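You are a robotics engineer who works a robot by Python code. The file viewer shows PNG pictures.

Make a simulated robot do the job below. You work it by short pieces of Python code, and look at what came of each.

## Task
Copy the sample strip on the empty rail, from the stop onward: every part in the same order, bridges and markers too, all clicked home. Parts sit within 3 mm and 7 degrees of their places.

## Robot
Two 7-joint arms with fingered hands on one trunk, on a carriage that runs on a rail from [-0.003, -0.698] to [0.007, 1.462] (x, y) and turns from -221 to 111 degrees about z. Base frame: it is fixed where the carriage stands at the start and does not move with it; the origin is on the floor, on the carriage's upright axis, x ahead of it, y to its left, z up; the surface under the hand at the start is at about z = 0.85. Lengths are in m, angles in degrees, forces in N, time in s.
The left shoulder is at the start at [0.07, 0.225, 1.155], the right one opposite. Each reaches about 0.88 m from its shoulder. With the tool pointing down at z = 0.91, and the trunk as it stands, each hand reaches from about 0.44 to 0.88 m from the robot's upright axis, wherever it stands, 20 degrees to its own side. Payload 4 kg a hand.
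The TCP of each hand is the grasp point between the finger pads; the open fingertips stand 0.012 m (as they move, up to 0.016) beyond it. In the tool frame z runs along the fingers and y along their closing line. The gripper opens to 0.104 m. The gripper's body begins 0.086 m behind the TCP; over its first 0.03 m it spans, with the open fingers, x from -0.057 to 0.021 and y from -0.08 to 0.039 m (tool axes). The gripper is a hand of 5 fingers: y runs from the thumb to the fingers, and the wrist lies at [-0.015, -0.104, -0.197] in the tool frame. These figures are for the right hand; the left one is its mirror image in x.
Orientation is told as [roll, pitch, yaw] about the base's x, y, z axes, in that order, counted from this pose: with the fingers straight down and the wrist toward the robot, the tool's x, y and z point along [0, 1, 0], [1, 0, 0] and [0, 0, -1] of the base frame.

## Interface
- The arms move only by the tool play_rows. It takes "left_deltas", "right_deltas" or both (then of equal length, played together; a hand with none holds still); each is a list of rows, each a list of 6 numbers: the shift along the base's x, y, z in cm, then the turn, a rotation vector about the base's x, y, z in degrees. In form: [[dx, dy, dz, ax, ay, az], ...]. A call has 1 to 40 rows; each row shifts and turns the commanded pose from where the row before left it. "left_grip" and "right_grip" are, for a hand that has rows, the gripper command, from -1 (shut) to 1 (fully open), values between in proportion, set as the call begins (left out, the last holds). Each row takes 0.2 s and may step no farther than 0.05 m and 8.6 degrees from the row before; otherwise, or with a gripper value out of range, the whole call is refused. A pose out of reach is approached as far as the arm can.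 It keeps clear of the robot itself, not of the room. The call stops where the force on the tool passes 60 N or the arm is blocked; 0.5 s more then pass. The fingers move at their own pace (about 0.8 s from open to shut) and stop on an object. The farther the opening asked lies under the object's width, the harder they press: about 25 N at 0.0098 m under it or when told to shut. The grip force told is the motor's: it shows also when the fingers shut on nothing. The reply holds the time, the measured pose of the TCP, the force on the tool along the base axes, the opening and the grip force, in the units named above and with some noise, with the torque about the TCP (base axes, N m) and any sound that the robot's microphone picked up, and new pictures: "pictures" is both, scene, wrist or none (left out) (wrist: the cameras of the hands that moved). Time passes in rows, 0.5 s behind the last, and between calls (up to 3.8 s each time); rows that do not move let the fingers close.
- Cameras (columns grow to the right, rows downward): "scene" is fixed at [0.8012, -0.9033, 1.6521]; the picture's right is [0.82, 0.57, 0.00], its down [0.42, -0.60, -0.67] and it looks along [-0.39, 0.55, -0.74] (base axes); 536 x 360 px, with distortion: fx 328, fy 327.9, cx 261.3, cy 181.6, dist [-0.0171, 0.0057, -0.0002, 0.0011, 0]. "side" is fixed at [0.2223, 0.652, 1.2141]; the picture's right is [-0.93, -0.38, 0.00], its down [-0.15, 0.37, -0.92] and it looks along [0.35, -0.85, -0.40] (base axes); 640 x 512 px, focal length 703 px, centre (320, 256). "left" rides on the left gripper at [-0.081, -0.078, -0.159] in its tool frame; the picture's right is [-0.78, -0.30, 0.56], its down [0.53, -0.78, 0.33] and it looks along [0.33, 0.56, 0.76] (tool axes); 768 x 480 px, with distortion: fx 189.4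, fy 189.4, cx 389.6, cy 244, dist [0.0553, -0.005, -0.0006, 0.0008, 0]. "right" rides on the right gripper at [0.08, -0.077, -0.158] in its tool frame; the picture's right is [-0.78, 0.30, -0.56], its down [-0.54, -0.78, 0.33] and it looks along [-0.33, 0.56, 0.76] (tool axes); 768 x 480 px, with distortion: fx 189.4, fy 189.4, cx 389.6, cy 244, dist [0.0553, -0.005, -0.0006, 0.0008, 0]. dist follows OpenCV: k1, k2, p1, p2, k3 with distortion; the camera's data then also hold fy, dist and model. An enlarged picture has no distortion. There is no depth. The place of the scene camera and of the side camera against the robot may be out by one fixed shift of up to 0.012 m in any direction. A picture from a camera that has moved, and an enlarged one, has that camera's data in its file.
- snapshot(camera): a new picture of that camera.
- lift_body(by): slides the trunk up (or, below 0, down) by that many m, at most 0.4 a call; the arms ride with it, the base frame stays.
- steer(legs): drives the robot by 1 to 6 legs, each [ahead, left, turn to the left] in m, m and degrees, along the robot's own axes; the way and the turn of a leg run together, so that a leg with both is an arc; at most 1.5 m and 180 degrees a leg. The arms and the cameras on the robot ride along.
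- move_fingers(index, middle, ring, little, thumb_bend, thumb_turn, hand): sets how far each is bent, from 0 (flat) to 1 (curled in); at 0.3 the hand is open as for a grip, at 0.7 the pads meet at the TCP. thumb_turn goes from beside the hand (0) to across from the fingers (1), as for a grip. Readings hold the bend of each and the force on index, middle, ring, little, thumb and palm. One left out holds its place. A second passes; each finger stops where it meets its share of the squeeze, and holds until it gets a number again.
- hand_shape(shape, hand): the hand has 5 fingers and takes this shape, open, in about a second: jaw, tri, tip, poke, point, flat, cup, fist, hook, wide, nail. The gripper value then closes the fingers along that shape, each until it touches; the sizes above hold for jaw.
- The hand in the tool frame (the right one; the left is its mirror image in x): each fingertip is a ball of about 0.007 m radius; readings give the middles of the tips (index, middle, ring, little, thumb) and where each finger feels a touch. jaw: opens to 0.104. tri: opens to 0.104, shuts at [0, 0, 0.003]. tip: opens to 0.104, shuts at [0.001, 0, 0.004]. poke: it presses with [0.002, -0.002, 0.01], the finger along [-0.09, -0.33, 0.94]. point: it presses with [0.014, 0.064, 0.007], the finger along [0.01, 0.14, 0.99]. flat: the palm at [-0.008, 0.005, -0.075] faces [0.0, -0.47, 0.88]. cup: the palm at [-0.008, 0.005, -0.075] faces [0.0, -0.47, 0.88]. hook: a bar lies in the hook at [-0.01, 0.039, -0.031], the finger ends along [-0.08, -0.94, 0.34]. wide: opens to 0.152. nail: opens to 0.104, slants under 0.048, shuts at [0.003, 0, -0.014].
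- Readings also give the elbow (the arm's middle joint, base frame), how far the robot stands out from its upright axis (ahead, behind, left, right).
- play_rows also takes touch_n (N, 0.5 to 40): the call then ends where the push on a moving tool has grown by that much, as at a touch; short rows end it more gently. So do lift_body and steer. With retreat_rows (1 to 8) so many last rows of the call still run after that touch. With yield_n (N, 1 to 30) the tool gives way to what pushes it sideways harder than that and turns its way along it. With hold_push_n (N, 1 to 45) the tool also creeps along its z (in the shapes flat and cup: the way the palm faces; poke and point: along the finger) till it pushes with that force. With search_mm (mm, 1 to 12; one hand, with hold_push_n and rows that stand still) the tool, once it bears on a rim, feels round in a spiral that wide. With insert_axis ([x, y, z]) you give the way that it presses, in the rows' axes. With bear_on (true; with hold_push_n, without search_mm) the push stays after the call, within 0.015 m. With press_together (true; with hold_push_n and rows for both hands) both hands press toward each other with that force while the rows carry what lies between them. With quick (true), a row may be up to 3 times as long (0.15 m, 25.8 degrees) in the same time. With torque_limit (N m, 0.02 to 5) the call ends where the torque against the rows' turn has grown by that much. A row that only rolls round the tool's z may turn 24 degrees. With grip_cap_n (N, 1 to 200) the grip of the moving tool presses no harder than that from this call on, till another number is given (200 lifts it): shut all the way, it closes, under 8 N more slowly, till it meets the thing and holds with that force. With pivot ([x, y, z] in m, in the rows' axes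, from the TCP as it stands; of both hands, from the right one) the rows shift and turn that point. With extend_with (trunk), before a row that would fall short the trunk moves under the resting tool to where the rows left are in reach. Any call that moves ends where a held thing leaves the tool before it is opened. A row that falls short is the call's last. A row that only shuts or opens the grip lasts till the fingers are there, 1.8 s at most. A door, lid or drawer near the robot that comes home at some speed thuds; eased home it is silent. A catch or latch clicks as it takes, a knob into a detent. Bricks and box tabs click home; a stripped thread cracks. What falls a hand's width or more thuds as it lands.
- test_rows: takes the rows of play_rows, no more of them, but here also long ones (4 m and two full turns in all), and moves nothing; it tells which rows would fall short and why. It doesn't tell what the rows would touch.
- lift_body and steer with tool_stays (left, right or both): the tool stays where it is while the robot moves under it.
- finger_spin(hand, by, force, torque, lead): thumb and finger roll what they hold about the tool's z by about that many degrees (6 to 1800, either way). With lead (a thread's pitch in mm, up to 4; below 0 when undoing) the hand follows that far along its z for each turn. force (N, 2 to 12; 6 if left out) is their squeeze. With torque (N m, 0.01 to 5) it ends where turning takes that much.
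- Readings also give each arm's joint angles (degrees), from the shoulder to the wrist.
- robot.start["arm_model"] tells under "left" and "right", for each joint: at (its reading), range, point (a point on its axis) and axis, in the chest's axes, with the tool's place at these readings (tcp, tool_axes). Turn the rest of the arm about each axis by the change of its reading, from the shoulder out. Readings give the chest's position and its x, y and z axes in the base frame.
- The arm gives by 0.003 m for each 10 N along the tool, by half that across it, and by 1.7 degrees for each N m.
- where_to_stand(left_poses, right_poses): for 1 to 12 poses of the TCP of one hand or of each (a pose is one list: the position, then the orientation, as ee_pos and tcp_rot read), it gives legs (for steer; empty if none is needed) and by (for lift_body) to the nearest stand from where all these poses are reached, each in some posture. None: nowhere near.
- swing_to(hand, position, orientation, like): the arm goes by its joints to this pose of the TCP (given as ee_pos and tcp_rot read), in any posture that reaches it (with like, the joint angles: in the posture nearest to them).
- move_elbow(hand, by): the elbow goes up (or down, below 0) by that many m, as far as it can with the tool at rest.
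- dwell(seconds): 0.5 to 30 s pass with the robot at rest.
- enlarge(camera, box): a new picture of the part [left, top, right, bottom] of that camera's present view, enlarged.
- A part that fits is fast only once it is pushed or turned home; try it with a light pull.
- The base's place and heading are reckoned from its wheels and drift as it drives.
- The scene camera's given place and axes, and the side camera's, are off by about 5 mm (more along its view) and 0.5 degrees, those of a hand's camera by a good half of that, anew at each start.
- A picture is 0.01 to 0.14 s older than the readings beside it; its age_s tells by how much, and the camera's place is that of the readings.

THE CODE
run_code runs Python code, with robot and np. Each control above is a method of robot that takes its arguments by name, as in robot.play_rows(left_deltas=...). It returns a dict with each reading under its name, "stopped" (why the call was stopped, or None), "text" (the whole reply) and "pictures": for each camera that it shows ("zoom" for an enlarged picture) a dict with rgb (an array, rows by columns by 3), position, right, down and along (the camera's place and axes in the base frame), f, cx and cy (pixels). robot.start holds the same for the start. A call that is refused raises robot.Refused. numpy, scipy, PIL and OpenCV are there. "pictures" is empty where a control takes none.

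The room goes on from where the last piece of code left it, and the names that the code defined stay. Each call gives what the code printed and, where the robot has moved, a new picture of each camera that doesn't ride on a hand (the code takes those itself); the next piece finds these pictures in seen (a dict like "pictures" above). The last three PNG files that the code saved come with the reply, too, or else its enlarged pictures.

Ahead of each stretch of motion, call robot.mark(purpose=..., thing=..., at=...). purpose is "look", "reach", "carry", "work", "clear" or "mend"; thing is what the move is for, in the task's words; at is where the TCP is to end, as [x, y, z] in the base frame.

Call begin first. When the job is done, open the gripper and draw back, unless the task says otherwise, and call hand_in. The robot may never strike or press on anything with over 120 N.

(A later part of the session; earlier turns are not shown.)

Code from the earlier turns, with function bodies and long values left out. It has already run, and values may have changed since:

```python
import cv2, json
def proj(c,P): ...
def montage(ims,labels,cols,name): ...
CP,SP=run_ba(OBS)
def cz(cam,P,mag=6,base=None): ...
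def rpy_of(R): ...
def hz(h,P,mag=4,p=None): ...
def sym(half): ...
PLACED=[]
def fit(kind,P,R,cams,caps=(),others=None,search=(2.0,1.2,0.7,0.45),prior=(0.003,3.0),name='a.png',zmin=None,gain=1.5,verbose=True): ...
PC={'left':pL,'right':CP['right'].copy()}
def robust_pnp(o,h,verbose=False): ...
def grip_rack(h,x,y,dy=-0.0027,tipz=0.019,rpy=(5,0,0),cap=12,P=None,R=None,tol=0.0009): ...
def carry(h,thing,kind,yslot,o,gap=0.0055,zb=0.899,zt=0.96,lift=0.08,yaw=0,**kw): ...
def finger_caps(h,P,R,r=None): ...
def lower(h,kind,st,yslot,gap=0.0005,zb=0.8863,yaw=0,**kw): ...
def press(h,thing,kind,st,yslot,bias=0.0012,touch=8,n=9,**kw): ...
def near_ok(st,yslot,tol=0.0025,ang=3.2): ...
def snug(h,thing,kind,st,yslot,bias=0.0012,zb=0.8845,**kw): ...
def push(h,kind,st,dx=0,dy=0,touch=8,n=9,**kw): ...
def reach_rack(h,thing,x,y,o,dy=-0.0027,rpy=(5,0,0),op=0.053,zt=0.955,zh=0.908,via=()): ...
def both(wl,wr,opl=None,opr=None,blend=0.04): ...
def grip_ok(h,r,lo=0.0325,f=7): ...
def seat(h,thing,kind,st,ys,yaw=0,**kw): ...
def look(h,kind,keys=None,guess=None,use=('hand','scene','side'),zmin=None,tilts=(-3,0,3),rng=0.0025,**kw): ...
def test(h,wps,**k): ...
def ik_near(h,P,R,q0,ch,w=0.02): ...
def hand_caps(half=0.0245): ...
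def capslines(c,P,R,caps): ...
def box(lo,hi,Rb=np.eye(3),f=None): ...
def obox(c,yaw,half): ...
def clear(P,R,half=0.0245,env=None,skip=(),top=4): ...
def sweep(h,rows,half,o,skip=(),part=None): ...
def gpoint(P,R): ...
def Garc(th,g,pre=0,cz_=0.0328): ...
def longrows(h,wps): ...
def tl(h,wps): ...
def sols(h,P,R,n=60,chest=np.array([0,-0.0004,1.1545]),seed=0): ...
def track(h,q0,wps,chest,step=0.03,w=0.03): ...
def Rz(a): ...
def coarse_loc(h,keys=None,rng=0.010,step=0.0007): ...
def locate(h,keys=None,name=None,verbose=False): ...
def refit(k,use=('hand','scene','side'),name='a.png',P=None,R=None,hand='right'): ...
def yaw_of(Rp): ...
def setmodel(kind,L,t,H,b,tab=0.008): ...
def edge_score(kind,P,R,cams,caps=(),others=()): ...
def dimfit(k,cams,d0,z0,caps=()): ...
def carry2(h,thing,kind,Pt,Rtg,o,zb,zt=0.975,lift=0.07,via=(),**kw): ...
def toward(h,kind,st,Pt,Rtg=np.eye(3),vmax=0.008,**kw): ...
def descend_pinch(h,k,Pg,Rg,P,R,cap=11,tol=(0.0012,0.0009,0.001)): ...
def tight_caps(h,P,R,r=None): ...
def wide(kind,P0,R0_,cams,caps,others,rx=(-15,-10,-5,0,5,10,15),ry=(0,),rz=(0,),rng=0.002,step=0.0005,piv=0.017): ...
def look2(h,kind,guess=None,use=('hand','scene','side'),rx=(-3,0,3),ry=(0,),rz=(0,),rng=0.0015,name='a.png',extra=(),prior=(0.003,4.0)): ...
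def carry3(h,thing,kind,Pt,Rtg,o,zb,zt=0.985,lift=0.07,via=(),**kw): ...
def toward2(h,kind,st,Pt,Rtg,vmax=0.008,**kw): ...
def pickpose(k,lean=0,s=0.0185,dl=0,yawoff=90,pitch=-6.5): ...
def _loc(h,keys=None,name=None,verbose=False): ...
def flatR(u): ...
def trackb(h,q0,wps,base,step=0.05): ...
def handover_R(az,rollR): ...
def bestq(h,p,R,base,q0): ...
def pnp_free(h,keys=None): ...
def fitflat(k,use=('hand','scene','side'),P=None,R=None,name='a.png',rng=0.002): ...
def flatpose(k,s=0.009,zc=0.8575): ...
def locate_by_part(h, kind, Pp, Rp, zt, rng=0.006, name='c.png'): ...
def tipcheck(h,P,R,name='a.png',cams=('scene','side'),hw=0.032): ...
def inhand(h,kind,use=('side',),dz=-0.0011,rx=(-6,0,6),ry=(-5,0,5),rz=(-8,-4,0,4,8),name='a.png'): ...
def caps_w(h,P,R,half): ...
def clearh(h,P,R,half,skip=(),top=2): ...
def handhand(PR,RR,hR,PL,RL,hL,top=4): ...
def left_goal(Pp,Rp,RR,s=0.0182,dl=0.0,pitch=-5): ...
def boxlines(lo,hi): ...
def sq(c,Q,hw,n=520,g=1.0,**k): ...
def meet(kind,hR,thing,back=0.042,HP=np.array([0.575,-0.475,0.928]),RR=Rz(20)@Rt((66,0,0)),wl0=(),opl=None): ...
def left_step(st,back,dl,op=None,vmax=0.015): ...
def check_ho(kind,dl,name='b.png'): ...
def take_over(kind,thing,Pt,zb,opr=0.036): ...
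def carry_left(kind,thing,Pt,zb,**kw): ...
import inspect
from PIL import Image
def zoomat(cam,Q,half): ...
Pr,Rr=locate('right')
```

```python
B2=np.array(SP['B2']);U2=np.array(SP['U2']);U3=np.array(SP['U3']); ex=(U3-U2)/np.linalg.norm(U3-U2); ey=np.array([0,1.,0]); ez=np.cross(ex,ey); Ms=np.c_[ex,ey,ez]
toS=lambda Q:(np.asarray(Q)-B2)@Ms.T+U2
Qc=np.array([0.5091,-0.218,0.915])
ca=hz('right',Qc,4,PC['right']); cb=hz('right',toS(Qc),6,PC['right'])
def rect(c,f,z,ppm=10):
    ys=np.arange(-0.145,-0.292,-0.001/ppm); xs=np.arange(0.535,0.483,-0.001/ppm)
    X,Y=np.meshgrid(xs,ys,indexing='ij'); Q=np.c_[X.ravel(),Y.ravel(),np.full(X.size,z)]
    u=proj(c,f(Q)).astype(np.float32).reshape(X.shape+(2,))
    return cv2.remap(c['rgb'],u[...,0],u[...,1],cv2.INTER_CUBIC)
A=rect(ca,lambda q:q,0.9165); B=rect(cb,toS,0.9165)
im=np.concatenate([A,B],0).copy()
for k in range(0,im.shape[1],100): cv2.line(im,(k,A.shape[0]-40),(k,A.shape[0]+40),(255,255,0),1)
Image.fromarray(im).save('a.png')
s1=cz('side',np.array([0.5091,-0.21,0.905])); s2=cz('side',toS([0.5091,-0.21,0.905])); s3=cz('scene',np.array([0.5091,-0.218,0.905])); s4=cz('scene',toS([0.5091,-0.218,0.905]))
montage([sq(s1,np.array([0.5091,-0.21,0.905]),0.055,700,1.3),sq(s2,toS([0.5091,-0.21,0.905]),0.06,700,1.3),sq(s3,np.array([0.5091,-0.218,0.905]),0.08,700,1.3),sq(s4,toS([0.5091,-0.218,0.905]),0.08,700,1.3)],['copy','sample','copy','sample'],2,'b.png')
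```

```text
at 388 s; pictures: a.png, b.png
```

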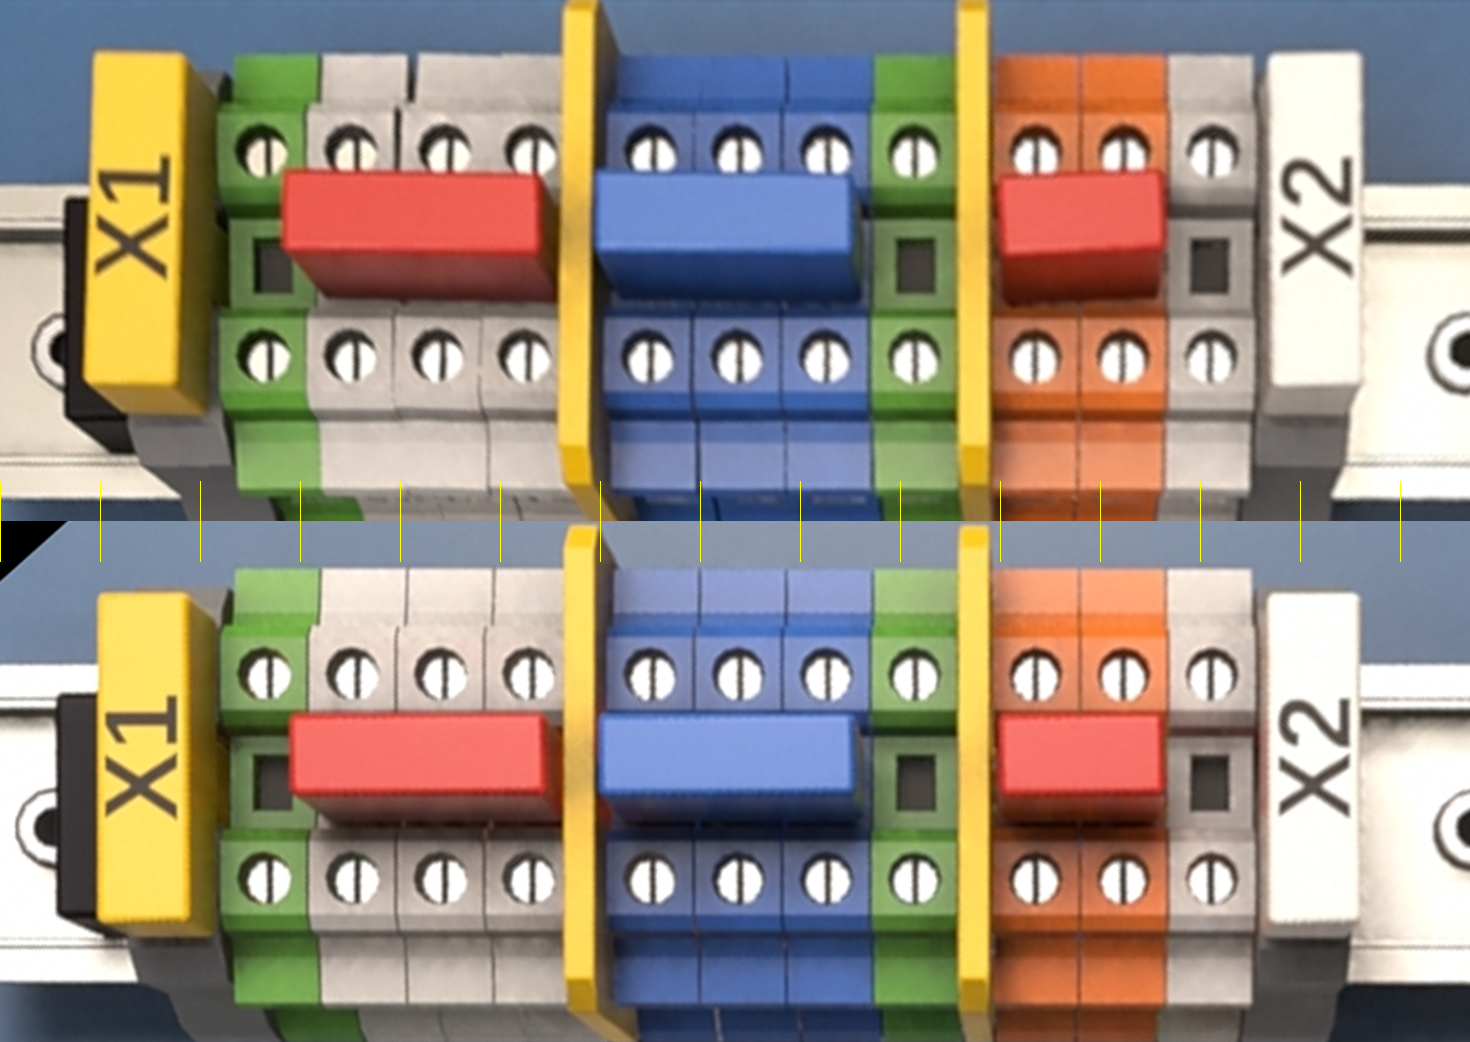

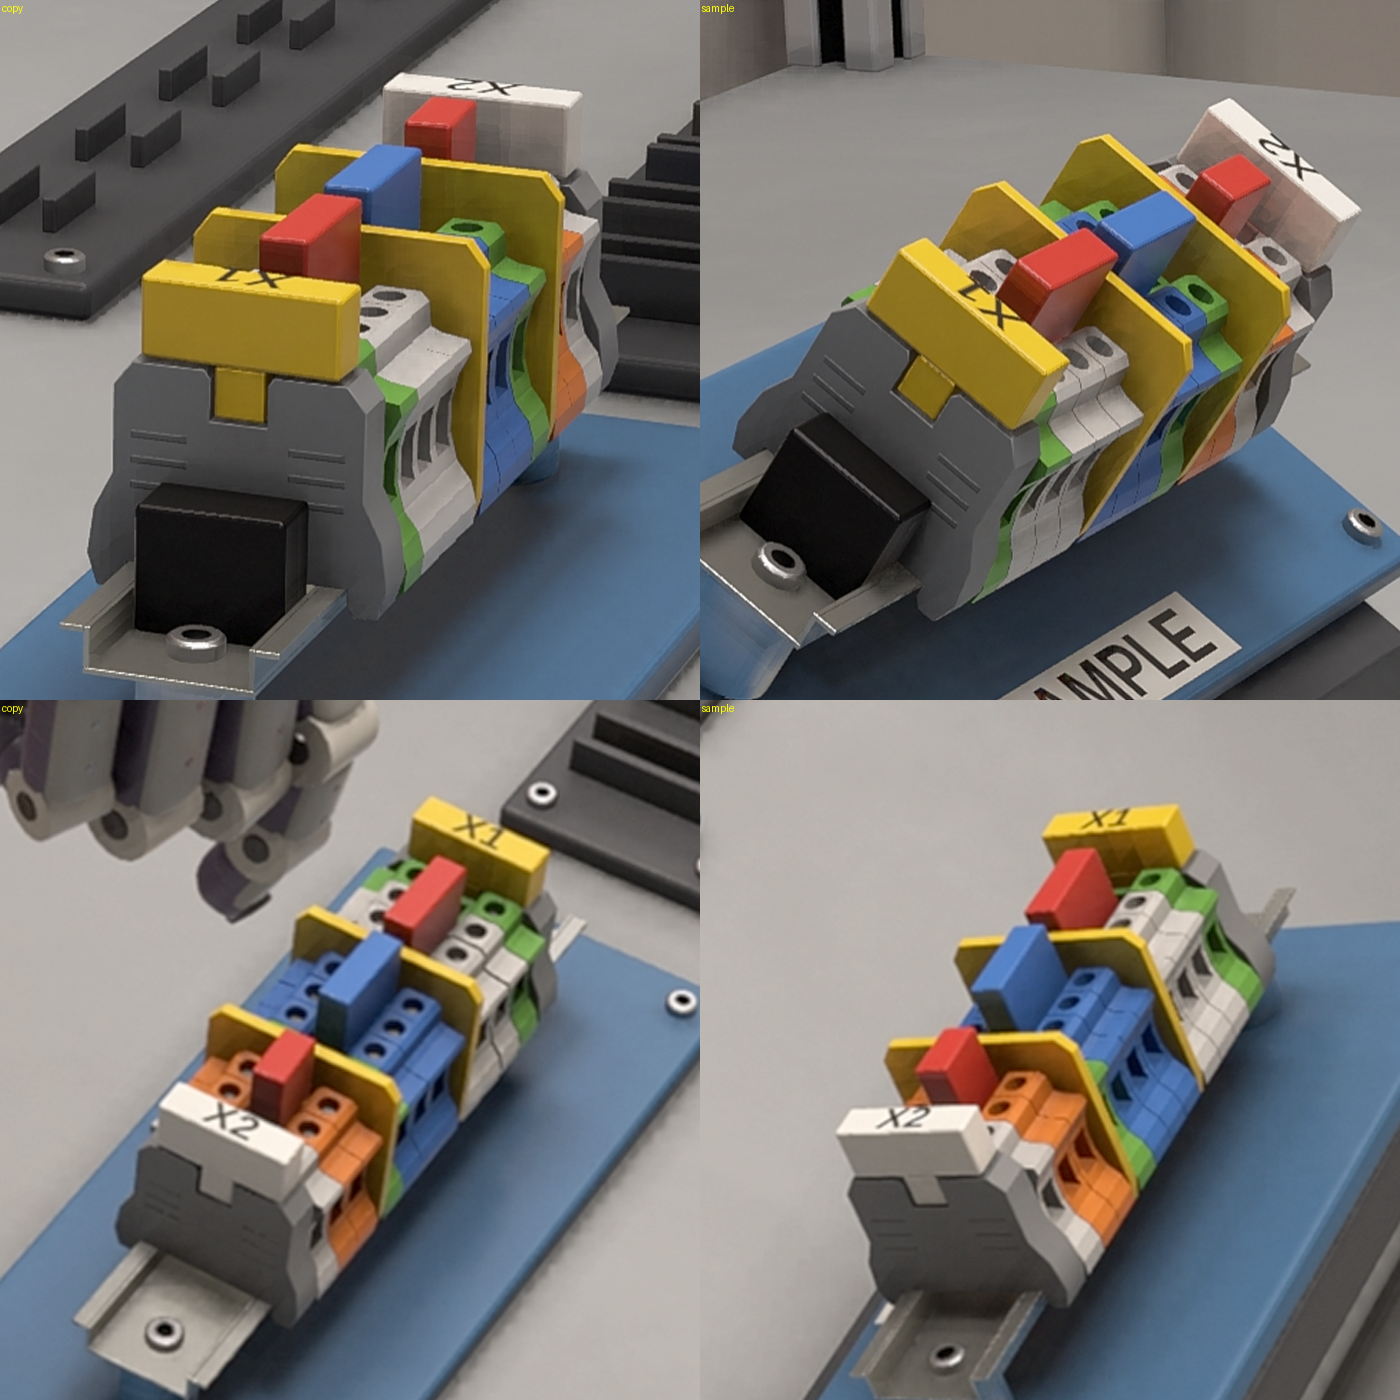

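Request:
hand_in()

```text
Handed in.
```

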